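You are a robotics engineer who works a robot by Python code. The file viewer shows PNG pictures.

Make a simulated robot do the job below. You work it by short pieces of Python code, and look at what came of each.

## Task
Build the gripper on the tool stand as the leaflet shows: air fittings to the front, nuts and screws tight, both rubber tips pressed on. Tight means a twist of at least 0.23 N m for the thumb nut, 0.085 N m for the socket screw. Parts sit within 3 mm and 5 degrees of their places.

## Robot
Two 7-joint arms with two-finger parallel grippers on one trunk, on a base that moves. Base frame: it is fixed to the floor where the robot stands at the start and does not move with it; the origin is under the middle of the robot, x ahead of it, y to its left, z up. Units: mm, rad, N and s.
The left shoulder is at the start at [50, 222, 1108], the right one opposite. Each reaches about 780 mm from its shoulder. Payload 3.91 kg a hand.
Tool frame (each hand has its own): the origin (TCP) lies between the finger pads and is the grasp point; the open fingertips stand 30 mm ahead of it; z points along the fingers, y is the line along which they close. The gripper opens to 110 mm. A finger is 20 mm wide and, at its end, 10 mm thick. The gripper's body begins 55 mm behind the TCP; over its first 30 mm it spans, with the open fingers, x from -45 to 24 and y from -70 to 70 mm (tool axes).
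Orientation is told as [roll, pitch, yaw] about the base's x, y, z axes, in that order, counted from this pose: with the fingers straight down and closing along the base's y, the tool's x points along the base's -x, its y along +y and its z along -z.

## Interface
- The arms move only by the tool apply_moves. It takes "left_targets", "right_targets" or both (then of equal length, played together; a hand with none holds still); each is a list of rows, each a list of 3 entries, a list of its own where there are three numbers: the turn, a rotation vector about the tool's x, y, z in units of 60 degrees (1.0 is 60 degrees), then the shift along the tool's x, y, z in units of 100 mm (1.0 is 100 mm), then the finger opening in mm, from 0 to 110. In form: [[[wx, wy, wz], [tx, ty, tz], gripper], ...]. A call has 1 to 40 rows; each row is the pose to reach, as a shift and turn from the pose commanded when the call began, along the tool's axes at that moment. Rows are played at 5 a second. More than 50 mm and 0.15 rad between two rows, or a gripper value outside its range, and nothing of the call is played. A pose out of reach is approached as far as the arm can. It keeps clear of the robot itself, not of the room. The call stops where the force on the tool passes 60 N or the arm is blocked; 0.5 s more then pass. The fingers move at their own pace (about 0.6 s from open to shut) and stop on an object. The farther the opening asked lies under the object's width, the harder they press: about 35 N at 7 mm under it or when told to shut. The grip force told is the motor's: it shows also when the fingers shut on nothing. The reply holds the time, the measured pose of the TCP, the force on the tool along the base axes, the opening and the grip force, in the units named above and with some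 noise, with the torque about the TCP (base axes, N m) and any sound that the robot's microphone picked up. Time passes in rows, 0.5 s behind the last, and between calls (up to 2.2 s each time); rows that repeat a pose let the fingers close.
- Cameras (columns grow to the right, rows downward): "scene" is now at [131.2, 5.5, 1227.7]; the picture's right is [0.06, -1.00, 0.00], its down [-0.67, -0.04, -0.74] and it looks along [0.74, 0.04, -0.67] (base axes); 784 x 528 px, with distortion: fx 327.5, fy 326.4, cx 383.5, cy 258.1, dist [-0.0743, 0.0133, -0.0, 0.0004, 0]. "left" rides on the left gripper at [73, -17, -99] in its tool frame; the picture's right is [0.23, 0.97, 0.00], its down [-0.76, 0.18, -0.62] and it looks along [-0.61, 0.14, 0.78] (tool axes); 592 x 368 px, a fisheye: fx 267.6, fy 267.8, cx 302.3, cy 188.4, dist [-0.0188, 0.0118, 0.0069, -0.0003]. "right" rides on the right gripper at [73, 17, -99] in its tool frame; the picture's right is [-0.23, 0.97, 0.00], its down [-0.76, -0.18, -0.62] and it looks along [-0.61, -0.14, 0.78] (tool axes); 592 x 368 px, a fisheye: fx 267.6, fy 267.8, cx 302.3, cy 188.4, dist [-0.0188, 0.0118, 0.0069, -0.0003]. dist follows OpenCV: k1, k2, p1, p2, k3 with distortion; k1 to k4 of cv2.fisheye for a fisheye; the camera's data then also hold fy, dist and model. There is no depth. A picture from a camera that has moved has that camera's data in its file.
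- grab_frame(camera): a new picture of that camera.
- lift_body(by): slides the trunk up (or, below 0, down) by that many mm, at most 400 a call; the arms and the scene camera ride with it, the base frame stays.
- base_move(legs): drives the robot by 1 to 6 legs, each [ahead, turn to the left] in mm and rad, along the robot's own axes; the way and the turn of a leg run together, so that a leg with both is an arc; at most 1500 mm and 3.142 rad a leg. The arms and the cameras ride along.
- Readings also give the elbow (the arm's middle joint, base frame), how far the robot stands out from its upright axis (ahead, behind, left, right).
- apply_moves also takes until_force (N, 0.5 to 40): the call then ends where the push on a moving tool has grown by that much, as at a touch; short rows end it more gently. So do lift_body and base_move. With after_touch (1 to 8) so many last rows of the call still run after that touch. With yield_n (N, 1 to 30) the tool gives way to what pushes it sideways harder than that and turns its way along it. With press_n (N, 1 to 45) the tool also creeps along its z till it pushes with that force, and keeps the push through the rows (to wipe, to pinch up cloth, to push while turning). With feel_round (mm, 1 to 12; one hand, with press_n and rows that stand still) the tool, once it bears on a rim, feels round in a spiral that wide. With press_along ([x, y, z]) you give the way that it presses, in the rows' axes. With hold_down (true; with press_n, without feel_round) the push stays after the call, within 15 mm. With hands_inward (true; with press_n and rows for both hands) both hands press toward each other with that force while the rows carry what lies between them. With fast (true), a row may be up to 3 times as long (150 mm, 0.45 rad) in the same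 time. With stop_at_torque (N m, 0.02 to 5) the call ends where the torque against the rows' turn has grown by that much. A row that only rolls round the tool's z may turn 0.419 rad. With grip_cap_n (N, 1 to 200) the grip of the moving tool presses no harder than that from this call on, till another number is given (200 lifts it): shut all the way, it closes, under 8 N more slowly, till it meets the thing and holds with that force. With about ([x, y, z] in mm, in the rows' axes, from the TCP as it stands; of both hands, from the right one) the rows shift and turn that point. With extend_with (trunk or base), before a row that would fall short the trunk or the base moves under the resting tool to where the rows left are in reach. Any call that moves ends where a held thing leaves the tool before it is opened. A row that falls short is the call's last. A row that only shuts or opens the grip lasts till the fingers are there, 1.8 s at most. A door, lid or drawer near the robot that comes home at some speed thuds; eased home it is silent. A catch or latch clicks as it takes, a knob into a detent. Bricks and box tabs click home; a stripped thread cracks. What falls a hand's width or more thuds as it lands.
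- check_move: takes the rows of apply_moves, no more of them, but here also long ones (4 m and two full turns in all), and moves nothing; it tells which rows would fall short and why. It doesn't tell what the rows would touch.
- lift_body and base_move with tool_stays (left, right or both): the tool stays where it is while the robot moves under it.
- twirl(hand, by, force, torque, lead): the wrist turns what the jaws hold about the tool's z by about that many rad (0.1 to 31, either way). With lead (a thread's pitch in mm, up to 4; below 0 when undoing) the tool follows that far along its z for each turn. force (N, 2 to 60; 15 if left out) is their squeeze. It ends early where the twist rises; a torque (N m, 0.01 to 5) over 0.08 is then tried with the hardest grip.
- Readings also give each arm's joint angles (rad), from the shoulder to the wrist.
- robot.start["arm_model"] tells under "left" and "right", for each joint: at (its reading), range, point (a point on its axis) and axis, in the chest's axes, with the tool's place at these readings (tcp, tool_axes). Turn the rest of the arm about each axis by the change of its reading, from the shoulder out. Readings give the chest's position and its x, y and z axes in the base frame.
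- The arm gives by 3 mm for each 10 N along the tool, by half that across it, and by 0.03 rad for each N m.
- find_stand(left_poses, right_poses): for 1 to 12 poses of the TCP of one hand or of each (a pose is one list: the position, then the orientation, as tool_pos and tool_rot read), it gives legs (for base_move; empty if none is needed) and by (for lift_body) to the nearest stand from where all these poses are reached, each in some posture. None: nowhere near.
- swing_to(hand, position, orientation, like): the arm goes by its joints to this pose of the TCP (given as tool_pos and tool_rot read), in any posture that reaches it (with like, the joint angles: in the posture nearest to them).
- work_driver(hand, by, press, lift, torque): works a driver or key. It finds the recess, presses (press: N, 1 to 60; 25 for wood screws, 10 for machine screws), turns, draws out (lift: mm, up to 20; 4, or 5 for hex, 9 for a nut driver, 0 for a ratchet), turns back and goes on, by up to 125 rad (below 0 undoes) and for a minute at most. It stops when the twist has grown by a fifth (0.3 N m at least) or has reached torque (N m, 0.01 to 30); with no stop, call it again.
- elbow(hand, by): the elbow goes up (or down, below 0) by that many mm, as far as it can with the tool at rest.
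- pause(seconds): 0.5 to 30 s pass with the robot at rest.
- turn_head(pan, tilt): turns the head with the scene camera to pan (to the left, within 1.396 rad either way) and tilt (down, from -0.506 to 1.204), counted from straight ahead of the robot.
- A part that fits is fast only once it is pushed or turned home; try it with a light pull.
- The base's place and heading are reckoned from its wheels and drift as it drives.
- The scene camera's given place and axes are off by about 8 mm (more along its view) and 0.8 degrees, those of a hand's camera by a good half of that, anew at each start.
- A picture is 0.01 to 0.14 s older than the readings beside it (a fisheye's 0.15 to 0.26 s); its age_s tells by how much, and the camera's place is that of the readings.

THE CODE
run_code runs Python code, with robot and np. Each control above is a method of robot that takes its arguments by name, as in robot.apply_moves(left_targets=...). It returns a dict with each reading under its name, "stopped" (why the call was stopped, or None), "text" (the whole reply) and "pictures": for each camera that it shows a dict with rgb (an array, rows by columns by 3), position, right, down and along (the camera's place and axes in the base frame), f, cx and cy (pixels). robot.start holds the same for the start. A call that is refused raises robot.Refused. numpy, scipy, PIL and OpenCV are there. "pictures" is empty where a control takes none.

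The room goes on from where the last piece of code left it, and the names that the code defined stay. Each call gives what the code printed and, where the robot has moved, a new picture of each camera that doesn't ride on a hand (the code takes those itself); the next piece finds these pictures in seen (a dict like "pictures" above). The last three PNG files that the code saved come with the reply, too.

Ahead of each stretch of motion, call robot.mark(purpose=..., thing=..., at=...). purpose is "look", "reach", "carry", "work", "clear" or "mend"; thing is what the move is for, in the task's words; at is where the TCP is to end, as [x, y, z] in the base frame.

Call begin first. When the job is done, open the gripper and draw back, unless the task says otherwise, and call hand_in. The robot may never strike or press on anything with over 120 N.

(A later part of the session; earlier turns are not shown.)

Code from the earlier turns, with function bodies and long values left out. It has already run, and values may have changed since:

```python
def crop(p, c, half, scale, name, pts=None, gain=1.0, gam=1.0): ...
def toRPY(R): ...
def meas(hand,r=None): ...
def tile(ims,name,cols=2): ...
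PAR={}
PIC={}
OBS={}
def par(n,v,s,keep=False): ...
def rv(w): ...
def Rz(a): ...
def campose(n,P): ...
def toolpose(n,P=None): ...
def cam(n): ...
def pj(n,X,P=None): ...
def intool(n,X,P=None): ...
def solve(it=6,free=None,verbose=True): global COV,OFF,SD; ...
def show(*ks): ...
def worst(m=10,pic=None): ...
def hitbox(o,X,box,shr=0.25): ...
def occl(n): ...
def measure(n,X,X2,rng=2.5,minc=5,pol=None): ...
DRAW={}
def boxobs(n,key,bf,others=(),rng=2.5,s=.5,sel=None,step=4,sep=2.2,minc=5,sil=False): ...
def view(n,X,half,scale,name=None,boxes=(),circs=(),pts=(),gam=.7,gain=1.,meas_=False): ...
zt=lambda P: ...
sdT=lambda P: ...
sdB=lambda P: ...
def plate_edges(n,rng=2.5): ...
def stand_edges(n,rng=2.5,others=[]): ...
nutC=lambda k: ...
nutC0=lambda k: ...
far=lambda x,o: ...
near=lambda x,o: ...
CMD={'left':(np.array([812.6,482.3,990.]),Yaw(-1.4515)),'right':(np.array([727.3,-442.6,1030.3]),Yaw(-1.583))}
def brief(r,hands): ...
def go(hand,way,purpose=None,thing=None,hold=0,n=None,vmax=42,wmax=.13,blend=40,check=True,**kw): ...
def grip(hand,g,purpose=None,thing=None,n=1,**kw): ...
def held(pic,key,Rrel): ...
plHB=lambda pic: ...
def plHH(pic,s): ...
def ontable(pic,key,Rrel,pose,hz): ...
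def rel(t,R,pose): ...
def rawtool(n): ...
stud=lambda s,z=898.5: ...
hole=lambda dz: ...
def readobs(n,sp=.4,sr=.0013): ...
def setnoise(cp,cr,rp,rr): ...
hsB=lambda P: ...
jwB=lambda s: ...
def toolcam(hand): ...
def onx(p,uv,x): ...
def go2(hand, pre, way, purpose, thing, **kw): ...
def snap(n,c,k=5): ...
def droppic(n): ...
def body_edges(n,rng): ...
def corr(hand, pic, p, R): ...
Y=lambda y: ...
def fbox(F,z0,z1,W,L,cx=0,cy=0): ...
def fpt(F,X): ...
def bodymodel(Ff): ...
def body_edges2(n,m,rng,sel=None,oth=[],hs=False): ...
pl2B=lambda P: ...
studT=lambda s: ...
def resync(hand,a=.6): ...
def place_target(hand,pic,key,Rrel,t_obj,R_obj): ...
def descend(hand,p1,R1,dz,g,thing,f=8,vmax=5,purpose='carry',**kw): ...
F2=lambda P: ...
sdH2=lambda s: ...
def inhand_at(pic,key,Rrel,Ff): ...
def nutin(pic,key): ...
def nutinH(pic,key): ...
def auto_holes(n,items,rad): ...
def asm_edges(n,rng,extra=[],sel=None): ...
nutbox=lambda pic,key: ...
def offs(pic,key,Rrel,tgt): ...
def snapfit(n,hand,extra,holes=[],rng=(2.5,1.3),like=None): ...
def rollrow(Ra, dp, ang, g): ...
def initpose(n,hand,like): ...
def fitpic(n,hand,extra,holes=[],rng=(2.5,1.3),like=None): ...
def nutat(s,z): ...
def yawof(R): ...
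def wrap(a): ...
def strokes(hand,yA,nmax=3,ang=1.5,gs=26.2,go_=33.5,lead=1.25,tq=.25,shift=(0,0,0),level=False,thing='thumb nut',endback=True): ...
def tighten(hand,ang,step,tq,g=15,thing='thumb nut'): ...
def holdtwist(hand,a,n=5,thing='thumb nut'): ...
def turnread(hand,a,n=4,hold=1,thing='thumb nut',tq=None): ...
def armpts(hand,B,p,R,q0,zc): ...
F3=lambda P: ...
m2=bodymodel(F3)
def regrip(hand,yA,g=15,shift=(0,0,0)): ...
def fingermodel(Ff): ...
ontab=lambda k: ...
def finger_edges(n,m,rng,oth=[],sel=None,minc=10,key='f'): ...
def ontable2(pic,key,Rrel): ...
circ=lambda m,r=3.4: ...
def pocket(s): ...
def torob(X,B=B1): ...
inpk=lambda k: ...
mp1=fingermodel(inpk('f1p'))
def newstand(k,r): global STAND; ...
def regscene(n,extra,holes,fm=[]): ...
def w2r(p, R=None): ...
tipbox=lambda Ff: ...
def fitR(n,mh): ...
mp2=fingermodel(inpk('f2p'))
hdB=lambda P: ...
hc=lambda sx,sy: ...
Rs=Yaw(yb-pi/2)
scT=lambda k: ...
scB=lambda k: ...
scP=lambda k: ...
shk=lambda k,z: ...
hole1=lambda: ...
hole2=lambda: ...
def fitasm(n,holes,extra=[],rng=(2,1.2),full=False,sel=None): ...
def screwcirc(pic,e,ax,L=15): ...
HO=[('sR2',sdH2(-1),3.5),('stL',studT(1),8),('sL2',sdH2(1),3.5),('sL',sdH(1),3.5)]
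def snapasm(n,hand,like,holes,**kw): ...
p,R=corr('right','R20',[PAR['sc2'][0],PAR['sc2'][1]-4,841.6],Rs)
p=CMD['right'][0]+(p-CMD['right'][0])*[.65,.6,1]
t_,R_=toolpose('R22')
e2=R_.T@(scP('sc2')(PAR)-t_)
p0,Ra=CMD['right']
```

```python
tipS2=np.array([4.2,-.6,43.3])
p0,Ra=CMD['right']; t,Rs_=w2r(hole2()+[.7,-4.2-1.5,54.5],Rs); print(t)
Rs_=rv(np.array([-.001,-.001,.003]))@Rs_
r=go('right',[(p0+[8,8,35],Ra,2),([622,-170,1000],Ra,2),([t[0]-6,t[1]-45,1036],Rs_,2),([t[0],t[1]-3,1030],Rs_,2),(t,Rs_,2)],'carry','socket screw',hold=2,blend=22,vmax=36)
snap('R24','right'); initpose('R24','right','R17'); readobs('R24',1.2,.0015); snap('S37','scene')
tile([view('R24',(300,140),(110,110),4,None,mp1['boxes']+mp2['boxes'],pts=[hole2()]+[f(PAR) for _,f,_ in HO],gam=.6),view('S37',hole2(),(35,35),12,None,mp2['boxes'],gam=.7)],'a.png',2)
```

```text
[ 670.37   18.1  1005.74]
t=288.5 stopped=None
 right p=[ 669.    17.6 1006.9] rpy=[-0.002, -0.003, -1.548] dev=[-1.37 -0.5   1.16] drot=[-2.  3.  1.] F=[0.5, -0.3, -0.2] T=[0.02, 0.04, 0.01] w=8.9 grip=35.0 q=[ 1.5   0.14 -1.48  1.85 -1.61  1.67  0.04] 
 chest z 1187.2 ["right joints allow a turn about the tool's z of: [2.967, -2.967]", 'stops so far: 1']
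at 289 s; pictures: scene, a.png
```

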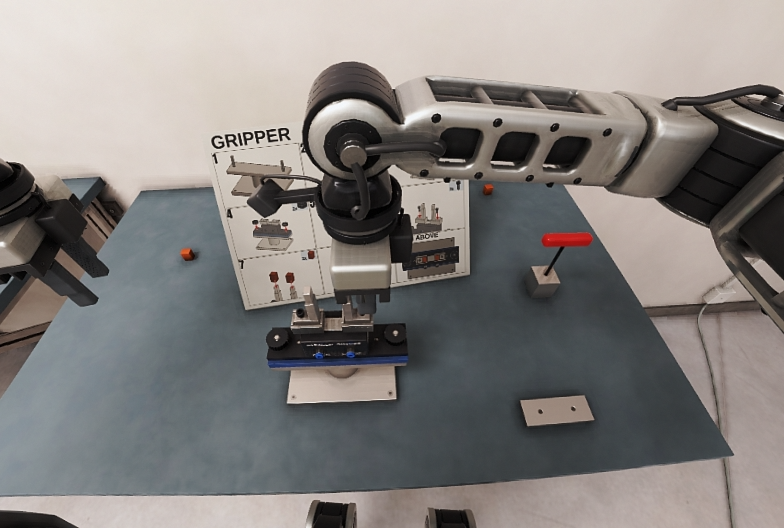

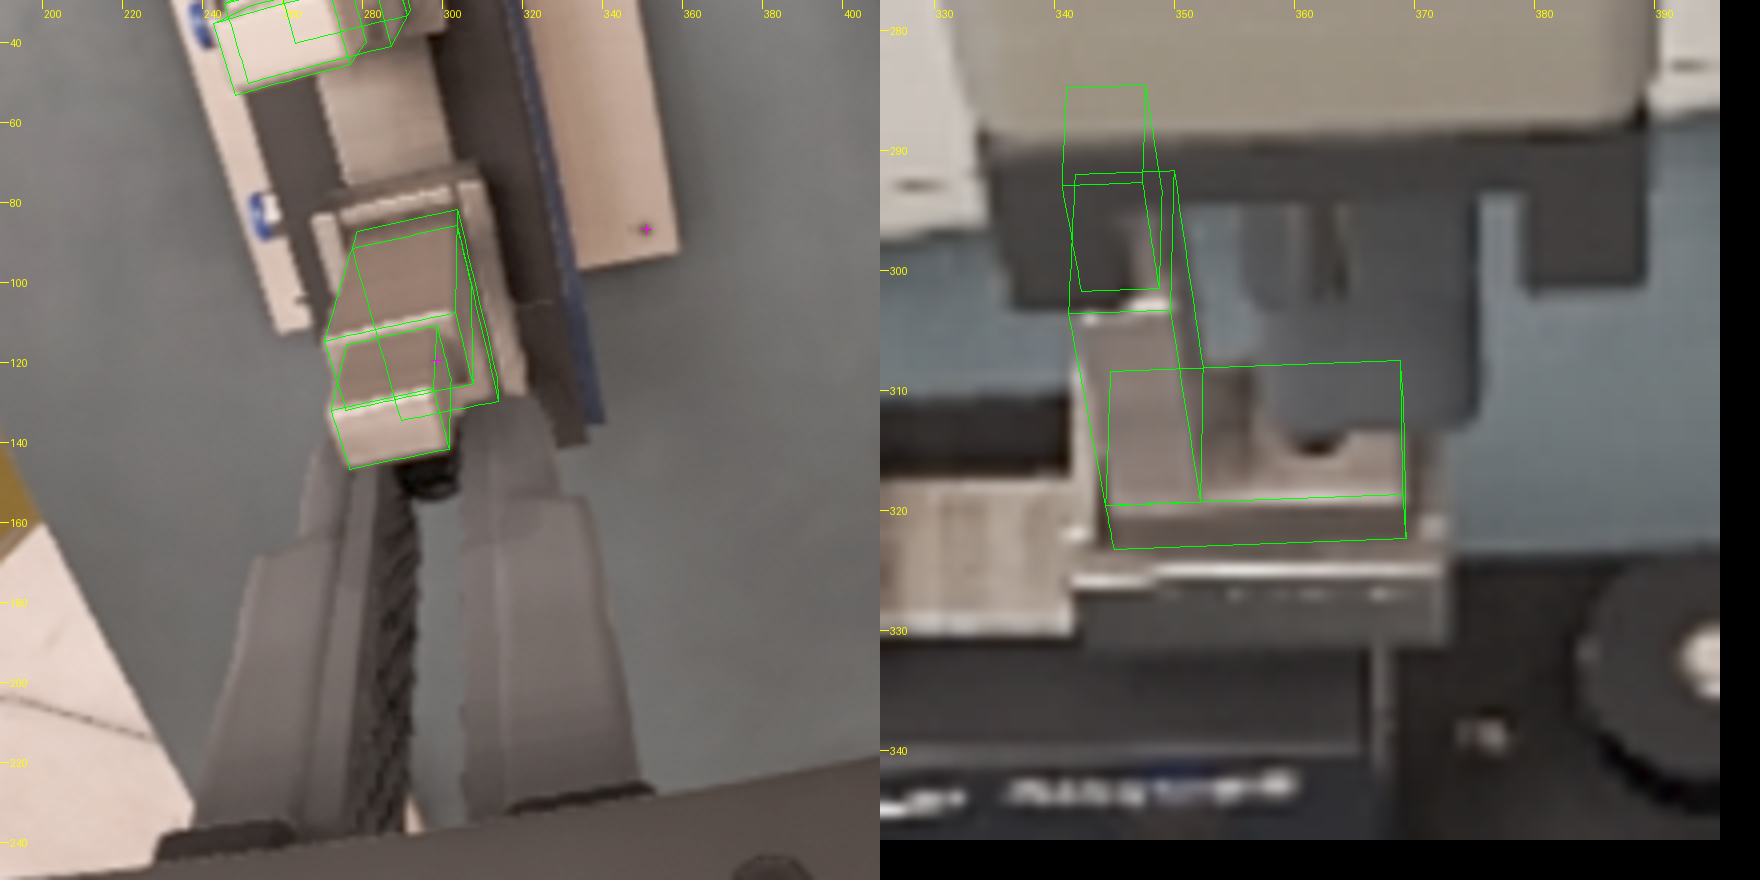

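```python
selR=lambda l,u: not(u[1]>126 and u[0]>304)
fitasm('R24',[('sR2',sdH2(-1),3.5)],full=True,sel=selR)
show('f1p','f2p','fg','zf')
t_,R_=toolpose('R24'); print('hole in tool',R_.T@(hole2()-t_),t_,toRPY(R_)*1000)
d=hole2()-intool('R24',tipS2)[0]; print('hole - tip',d)
tile([view('R24',(290,110),(45,50),10,None,mp2['boxes']+[m2['jw2']] if 'jw2' in m2 else mp2['boxes'],gam=.6),view('R24',(290,110),(45,50),10,None,gam=.6)],'a.png',2)
```

```text
sR2 [-0.4  0. ]; [(1.3, ('R24', 'p1up')), (1.0, ('R24', 'p1ten')), (0.8, ('R24', 'p2ten')), (0.7, ('R24', 'p2up'))]
f1p [667.915  98.086   0.026] +- [0.185 0.226 0.003]
f2p [669.445  23.914   3.169] +- [0.211 0.262 0.007]
fg [15.903  8.999 20.86   9.5   44.259 10.994  7.296 61.738] +- [0.063 0.106 0.108 0.101 0.35  0.055 0.04  0.298]
zf [942.475] +- [0.463]
hole in tool [ 5.9   0.16 54.99] [ 669.48   18.14 1006.27] [   -0.83    -2.44 -1545.1 ]
hole - tip [  0.7    1.69 -11.69]
at 289 s; pictures: a.png
```

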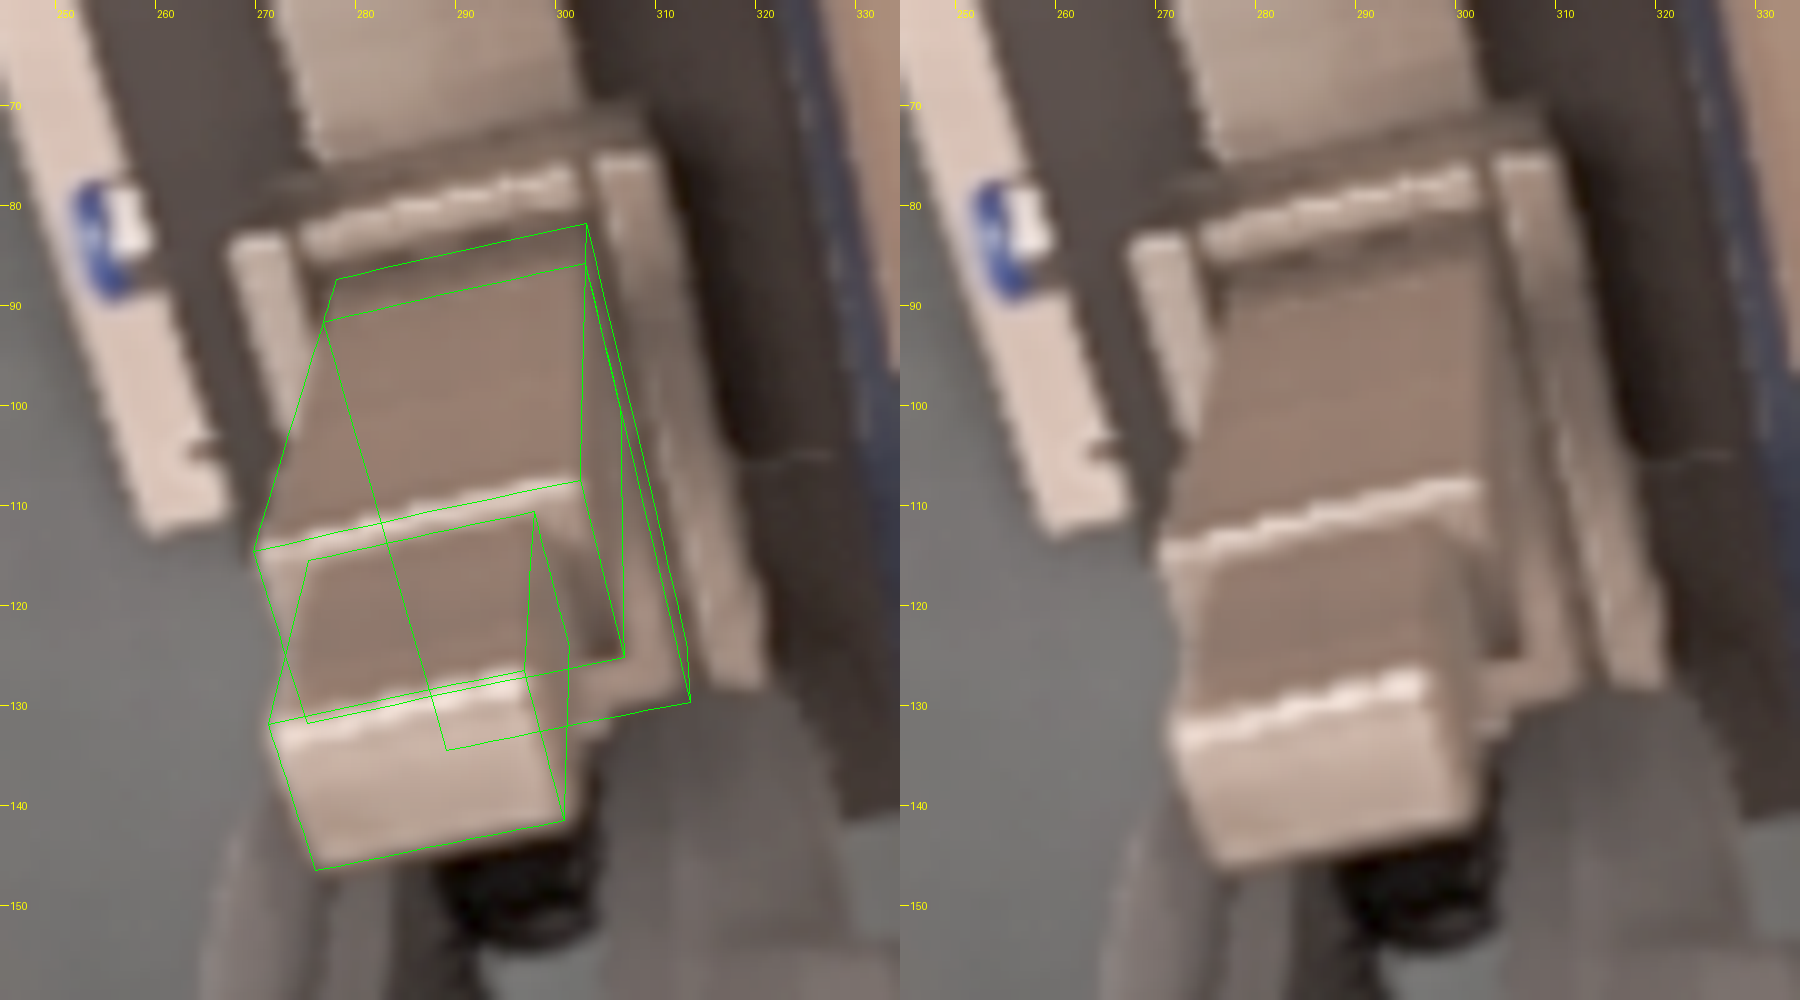

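```python
p0,Ra=CMD['right']
go('right',[(p0+[d[0]*.6,d[1]*.75,-8.3],Ra,2)],'carry','socket screw',n=3,hold=2)
snapasm('R25','right','R24',[('sR2',sdH2(-1),3.5)],sel=selR)
d=hole2()-intool('R25',tipS2)[0]; print('hole - tip',d,toolpose('R25')[0])
view('R25',(290,115),(45,50),9,'a.png',mp2['boxes'],gam=.6)
```

```text
t=289.6 stopped=None
 right p=[668.6  19.9 997.7] rpy=[-0.001, 0.0, -1.548] dev=[-2.19  0.53  0.26] drot=[1. 2. 1.] F=[0.2, 0.0, -0.4] T=[0.0, 0.02, -0.02] w=8.9 grip=35.5 q=[ 1.48  0.14 -1.49  1.85 -1.63  1.66  0.04] 
 chest z 1187.2 ["right joints allow a turn about the tool's z of: [2.967, -2.967]", 'stops so far: 1']
sR2 [-0.6 -1.1]; [(1.4, ('R25', 'p1up')), (1.2, ('R25', 'p2ten')), (1.2, ('R25', 'p1ten')), (1.0, ('R25', 'read'))]
hole - tip [ 0.54  0.32 -2.61] [669.53  19.46 997.19]
at 290 s; pictures: scene, a.png
```

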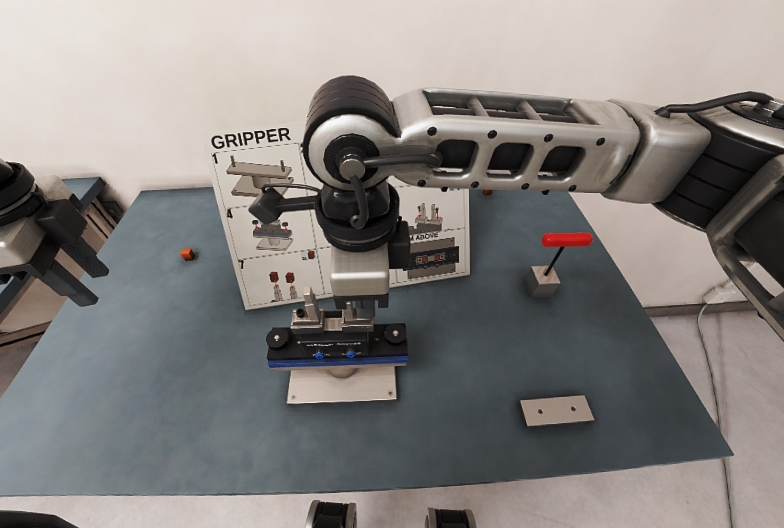

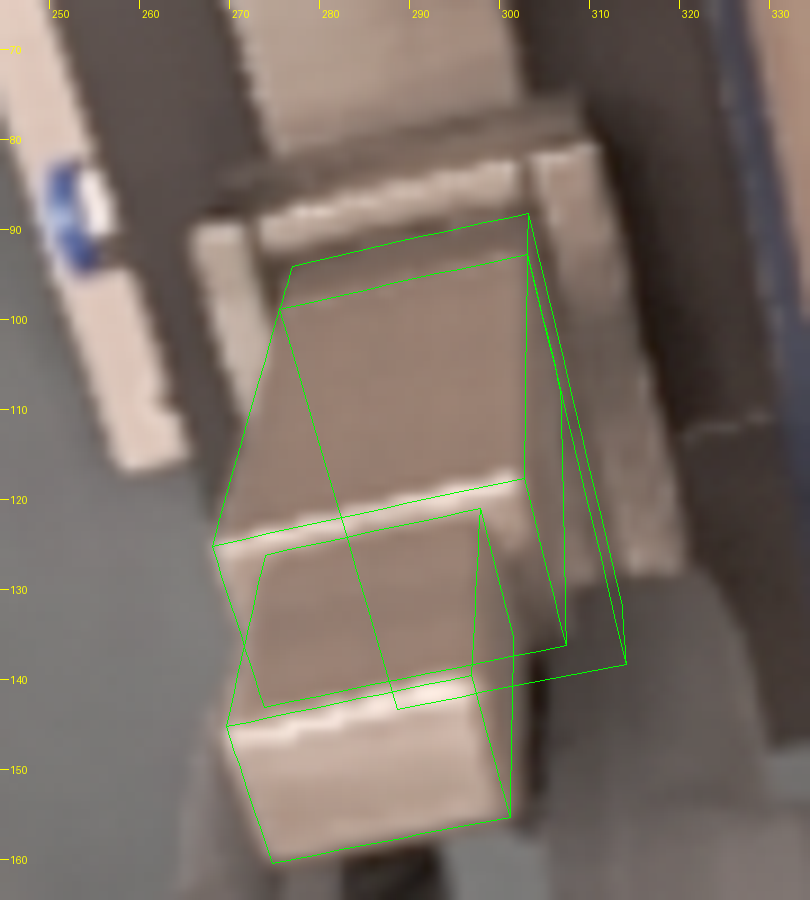

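```python
p0,Ra=CMD['right']
p1=p0+np.array([0.35,0.1,-1.0])
r=descend('right',p1,Ra,12.5,2,'socket screw',f=4,vmax=2)
print(meas('right')[0], CMD['right'][0])
snap('R26','right')
tile([crop(PIC['R26']['p'],(296,140),(60,60),8,None,gam=.7)],'a.png',1)
```

```text
t=291.6 stopped=None
 right p=[669.9  21.2 985.2] rpy=[-0.003, 0.0, -1.548] dev=[-1.24  1.73  1.26] drot=[1. 4. 1.] F=[-2.1, 0.2, -1.1] T=[0.02, 0.04, 0.02] w=8.9 grip=34.6 q=[ 1.46  0.14 -1.52  1.84 -1.66  1.64  0.03] 
 chest z 1187.2 ["right joints allow a turn about the tool's z of: [2.967, -2.967]", 'stops so far: 1']
[669.9  21.2 985.2] [671.14  19.47 983.94]
at 292 s; pictures: scene, a.png
```

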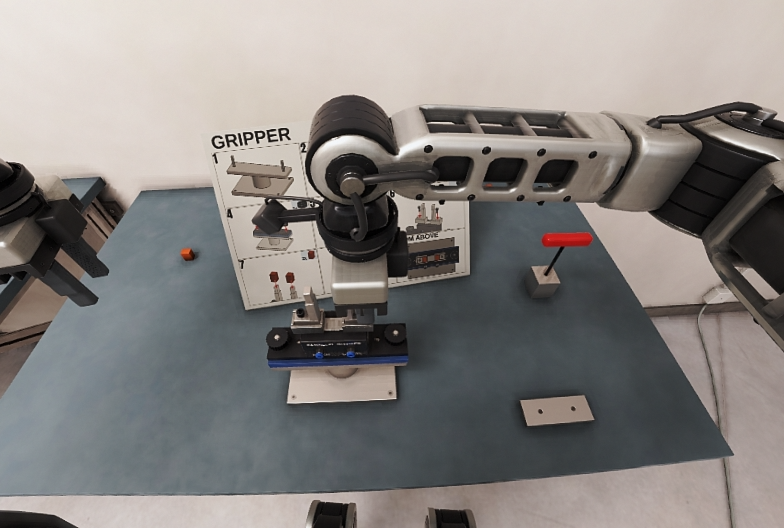

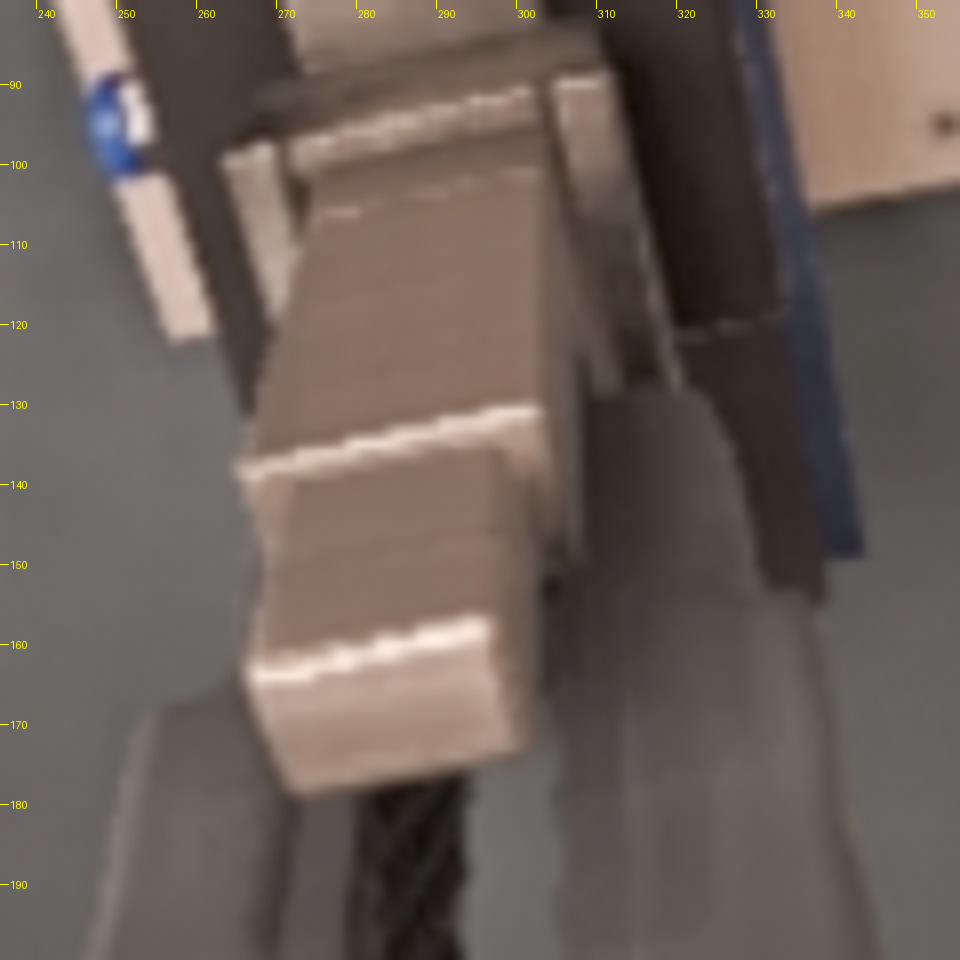

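```python
print(list(PIC.keys()))
kc=np.array([811,-296,895.])
ims=[];names=[]
for n in PIC:
    try:
        u=pj(n,np.array([[808,-294,843.],[812,-298,930]]))
    except Exception as e: continue
    H,W=PIC[n]['p']['rgb'].shape[:2]
    if np.all(u[:,0]>5)&np.all(u[:,0]<W-5)&np.all(u[:,1]>5)&np.all(u[:,1]<H-5):
        c=cam(n); print(n,u.round(0).ravel(),np.round(c[0]) if isinstance(c,tuple) else '')
        names.append(n)
```

```text
['S0', 'S1', 'L0', 'R0', 'L1', 'R1', 'S2', 'L2', 'R2', 'L3', 'S3', 'L4', 'L5', 'S5', 'L6', 'L7', 'S7', 'L7b', 'R3', 'L8', 'S8', 'R4', 'R5', 'S9', 'R6', 'S10', 'L9', 'L10', 'L11', 'S11', 'L12', 'L13', 'L14', 'L15', 'L16', 'S16', 'L17', 'L18', 'L19', 'S20', 'L20', 'S21', 'L21', 'L22', 'L23', 'L24', 'Lt', 'L25', 'S25', 'L26', 'L27', 'S27', 'L28', 'L29', 'S30', 'S31', 'R7', 'S32', 'R8', 'R9', 'S33', 'R10', 'R11', 'S34', 'S35', 'R12', 'R13', 'R14', 'R15', 'R16', 'S36', 'R17', 'R17b', 'R18', 'R19', 'R20', 'R21', 'R22', 'R23', 'R24', 'S37', 'R25', 'R26']
S0 [532. 194. 544. 159.] 
S1 [531. 197. 544. 161.] 
L0 [ 50. 188.  31. 210.] 
R0 [237. 257. 229. 292.] 
S2 [577. 262. 605. 219.] 
S3 [577. 262. 605. 219.] 
S5 [577. 262. 605. 220.] 
L6 [328. 316. 331. 362.] 
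S7 [578. 261. 605. 219.] 
R3 [106.  85.  23. 134.] 
S8 [577. 263. 604. 220.] 
R5 [419. 286. 432. 331.] 
S9 [576. 264. 604. 222.] 
R6 [422. 302. 435. 349.] 
S10 [576. 264. 604. 222.] 
L11 [147. 299. 135. 340.] 
S11 [576. 264. 604. 221.] 
L12 [144. 298. 131. 340.] 
L13 [143. 303. 130. 345.] 
L15 [147. 304. 134. 346.] 
S16 [577. 263. 605. 220.] 
L17 [147. 307. 135. 349.] 
L18 [145. 308. 133. 350.] 
S20 [577. 262. 605. 220.] 
S21 [577. 263. 604. 221.] 
L22 [255. 298. 250. 351.] 
L23 [256. 300. 251. 354.] 
L24 [256. 306. 251. 360.] 
Lt [419. 293. 435. 348.] 
L25 [446. 307. 461. 360.] 
S25 [573. 268. 600. 227.] 
L27 [326. 296. 329. 337.] 
S27 [575. 267. 601. 225.] 
L28 [325. 302. 328. 344.] 
L29 [326. 301. 329. 343.] 
S30 [574. 267. 601. 225.] 
S31 [550. 247. 572. 206.] 
R7 [121. 240.  92. 309.] 
S32 [549. 248. 571. 207.] 
R8 [110. 284.  83. 363.] 
R9 [418. 264. 433. 307.] 
S33 [549. 247. 571. 206.] 
R10 [418. 266. 432. 310.] 
R11 [418. 269. 433. 312.] 
S34 [549. 248. 571. 206.] 
S35 [560. 251. 584. 209.] 
R12 [476.  67. 522.  91.] 
R16 [412. 278. 424. 317.] 
S36 [546. 272. 568. 237.] 
R17 [413. 281. 425. 321.] 
R17b [413. 281. 426. 321.] 
R18 [415. 286. 428. 326.] 
R19 [407. 261. 418. 298.] 
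R24 [416. 254. 431. 297.] 
S37 [546. 274. 567. 238.] 
R25 [417. 258. 432. 303.] 
R26 [420. 265. 435. 311.] 
at 292 s; pictures: none, as the robot has not moved
```

```python
tile([view(n,np.array([810,-296,885.]),(50,50),6,None,gam=.7) for n in ['S35','S30','R7','R8','R26','R12','L25','R3','R0']],'a.png',3)
```

```text
at 292 s; pictures: a.png
```

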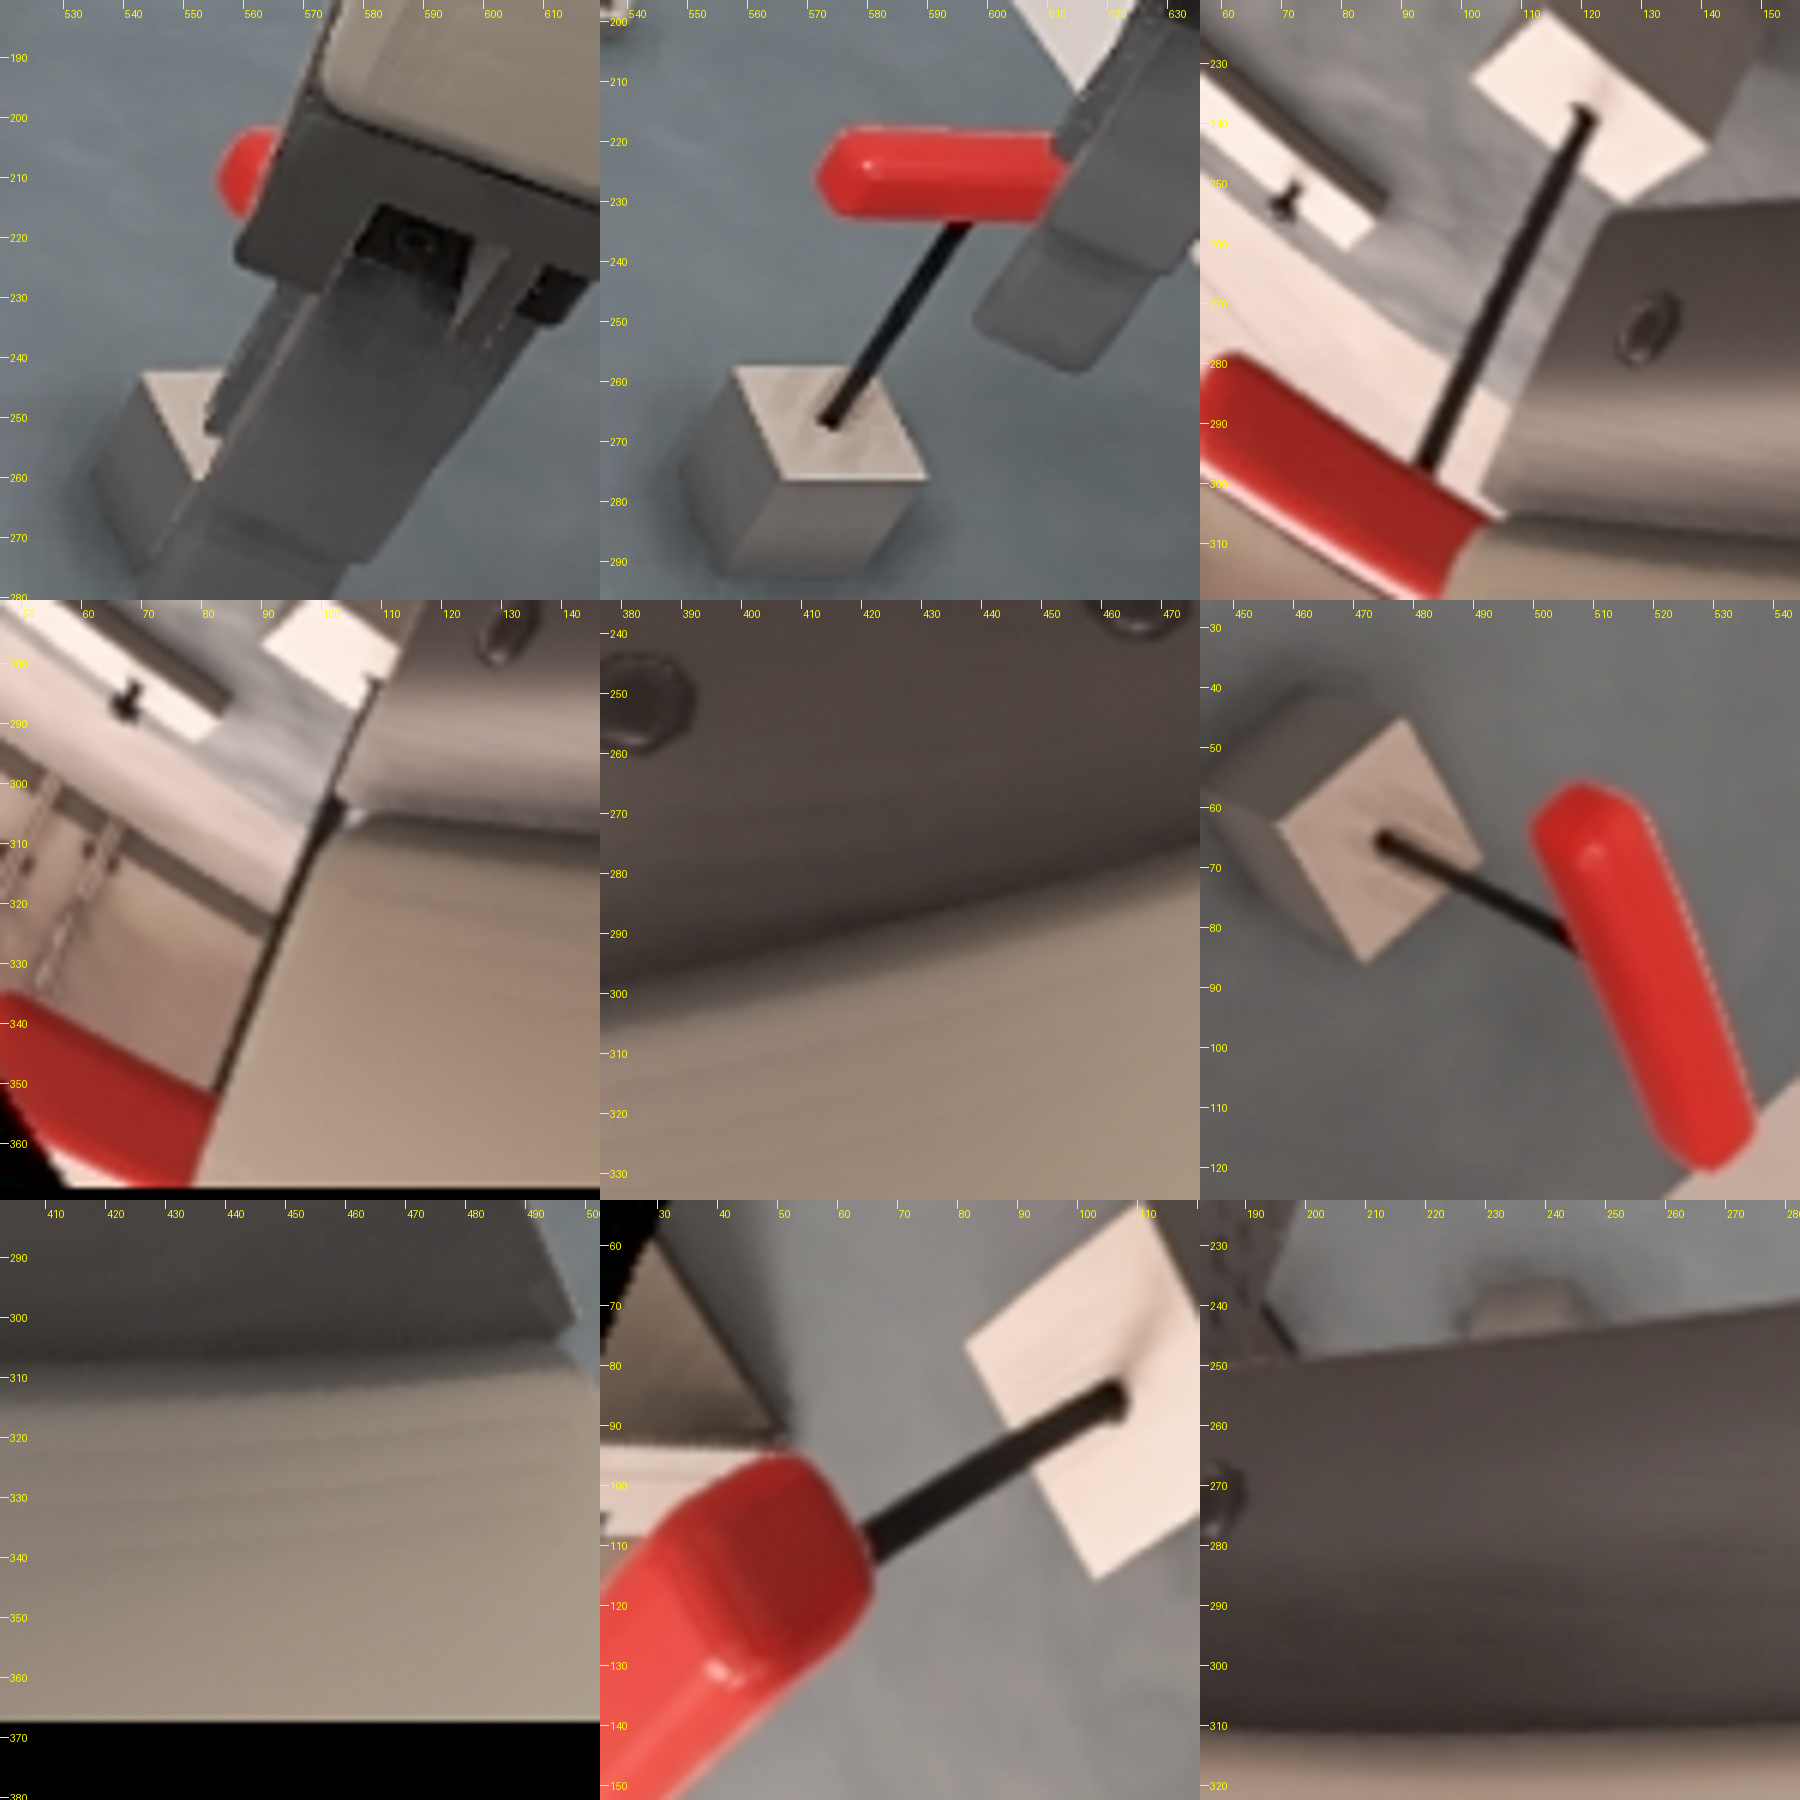

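```python
def rbobs(n,key,bf,rng=2,s=.5,sel=None,axes=(0,1,2),step=4,minc=8,others=(),tr=(-1,1)):
    # bf -> centre,R,half (outer),corner radius
    c,R,hf,rr=bf(PAR); hi=np.array(hf)-rr; o=campose(n,PAR)[0]; L=[];E=[];N=[]
    for ax in axes:
        b1,b2=[k for k in range(3) if k!=ax]
        for s1 in(1,-1):
            for s2 in(1,-1):
                e=np.zeros((2,3));e[:,b1]=s1;e[:,b2]=s2;e[:,ax]=tr
                ln=np.linalg.norm(np.diff(pj(n,c+(e*hi)@R.T),axis=0)); m=int(min(20,ln/step+1))
                for t in (np.linspace(*tr,m) if m>1 else [np.mean(tr)]):
                    q=e[0].copy();q[ax]=t; v=q*hi-(o-c)@R; d=np.eye(3)[ax]; nn=np.cross(d,v); nn/=np.linalg.norm(nn)
                    for sg in(1,-1):
                        if sg*nn[b1]*s1>=0 and sg*nn[b2]*s2>=0: L.append(q);E.append(d);N.append(sg*nn)
    if not L: return
    L=np.array(L);E=np.array(E);N=np.array(N); X=c+(L*hi+rr*N)@R.T
    uv,nn,ok=measure(n,X,X+.2*E@R.T,rng,minc); u0=pj(n,X)
    for B in occl(n): ok&=~hitbox(o,X,B,-1)
    for f in others: ok&=~hitbox(o,X,f(PAR)[:3],-.5)
    if sel is not None: ok&=np.array([sel(l,u) for l,u in zip(L,u0)])
    L,N,uv,nn=L[ok],N[ok],uv[ok],nn[ok]
    if len(L)==0: OBS.pop((n,key),None); return
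    def f(P):
        c,R,hf,rr=bf(P); return np.sum((pj(n,c+(L*(np.array(hf)-rr)+rr*N)@R.T,P)-uv)*nn,1)/s
    OBS[(n,key)]=f; DRAW[(n,key)]=uv
par('key',[808,-292.8,0,0,0.03],np.array([3,3,.05,.05,.2]))   # x,y at z=843, tilt about x, y, yaw
par('ky_d',[88,8,40,10,4.5,2.1],np.array([4,1.5,3,1.5,1.5,.3]))   # handle centre height, half x, half y, half z, corner r, shaft r
par('kb_d',[0.03,20,843],np.array([.2,3,2]))
def kframe(P): k=P['key']; return np.r_[k[:2],843.],rv(np.r_[k[2:4],0])@Rz(k[4])
def keymodel(fr):
    def H(P): o,R=fr(P); d=P['ky_d']; return o+R[:,2]*d[0],R,d[1:4],d[4]
    def S(P): o,R=fr(P); d=P['ky_d']; return o+R[:,2]*39,R,np.array([d[5]+1e-6,d[5]+1e-6,36]),d[5]
    return H,S
kH,kS=keymodel(kframe); b3=lambda f:(lambda P:f(P)[:3])
kbB=lambda P:(np.r_[P['keyb'][:2],(P['keyb'][2]+zt(P))/2],Rz(P['kb_d'][0]),np.array([P['kb_d'][1],P['kb_d'][1],(P['keyb'][2]-zt(P))/2]))
KP=['S0','S30','R7','R3','R12','S37']
tile([view(n,np.array([810,-296,890.]),(55,55),6,None,[b3(kH),b3(kS),kbB],gam=.7) for n in KP],'a.png',3)
```

```text
at 292 s; pictures: a.png
```

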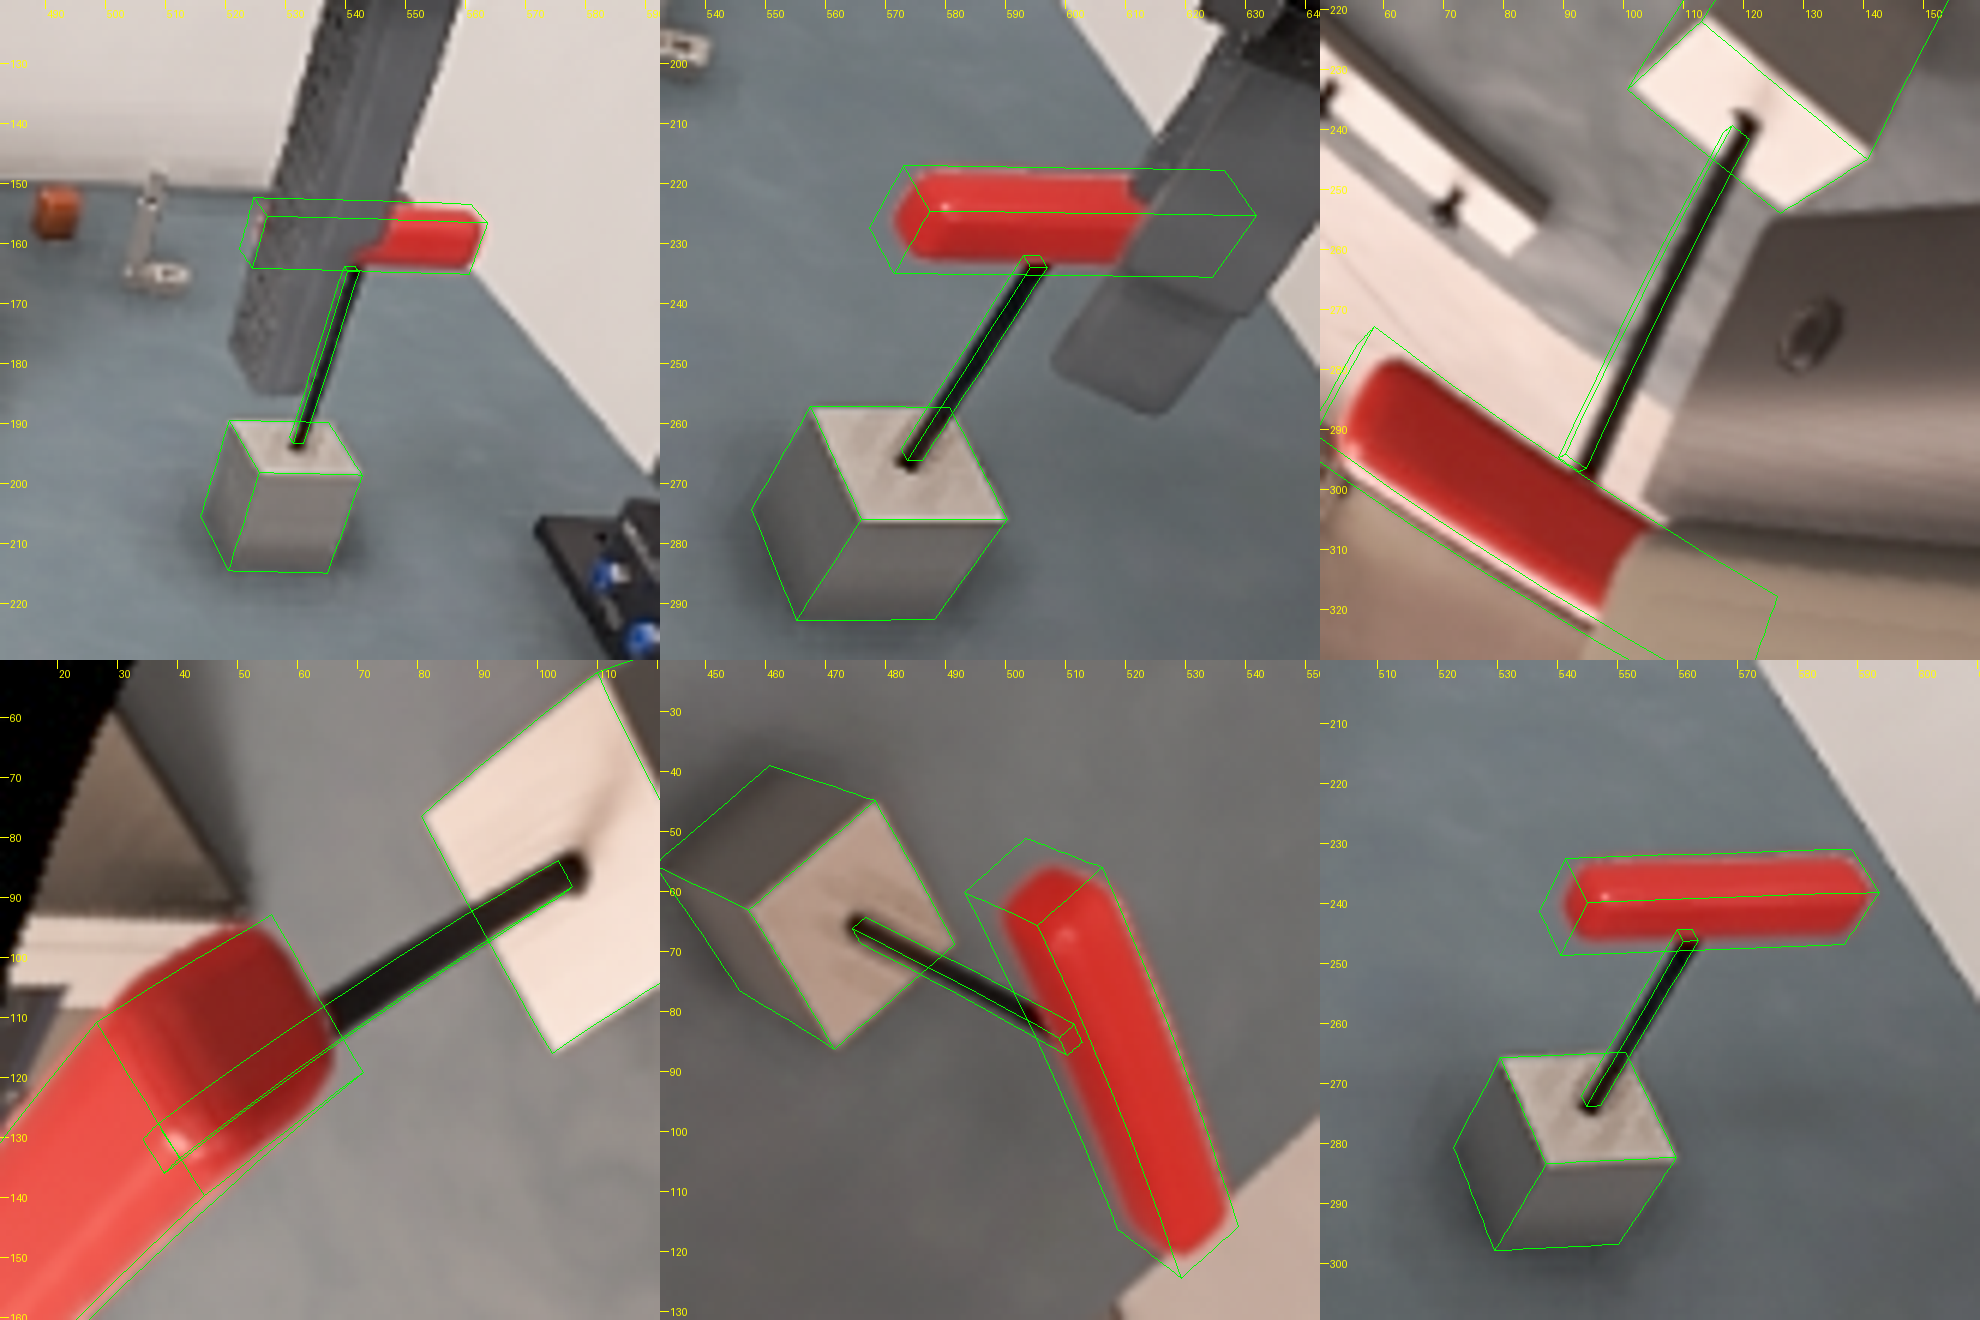

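```python
KS={'S0':lambda l,u:u[0]>548 or u[1]>168,'S30':lambda l,u:u[0]<607,'R7':lambda l,u:u[0]<99 or u[1]<296,'R3':None,'R12':None,'S37':None}
for g in(2.5,1.5,1.0):
    for n in KP:
        boxobs(n,'kbB',kbB,[b3(kS),b3(kH)],rng=g,sel=lambda l,u:l[2]==1,step=3,minc=12)
        rbobs(n,'kH',kH,rng=g,sel=KS[n]); 
        rbobs(n,'kS',kS,rng=min(g,1.2) if n[0]=='S' else g,axes=(2,),sel=KS[n],others=[kH],tr=(-.9,.85))
    solve(3)
worst(8,KP); show('key','ky_d','keyb','kb_d')
tile([view(n,np.array([810,-296,890.]),(55,55),6,None,[b3(kS)],gam=.7,meas_=True) for n in KP],'a.png',3)
```

```text
rms 0.45583646152822666 n 5763 step 0.1767878832408075
rms 0.4529581179484684 n 5764 step 0.007250600152057486
rms 0.4512905634379546 n 5763 step 0.002988195802238658
[(1.8, ('S0', 'n1b')), (1.7, ('S0', 'bF')), (1.5, ('R3', 'read')), (1.5, ('S0', 'tb-1-1')), (1.3, ('R7', 'f2up')), (1.3, ('R3', 'bf')), (1.1, ('R3', 'jF')), (0.9, ('R7', 'f2ten'))]
key [ 808.52  -293.658    0.022    0.009    0.039] +- [0.295 0.379 0.003 0.002 0.003]
ky_d [87.603  8.537 39.258  9.447  5.351  2.456] +- [0.458 0.111 0.239 0.328 0.72  0.064]
keyb [ 807.961 -292.943  842.548] +- [0.276 0.3   0.453]
kb_d [  0.03   20.079 843.   ] +- [0.005 0.059 2.   ]
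at 292 s; pictures: a.png
```

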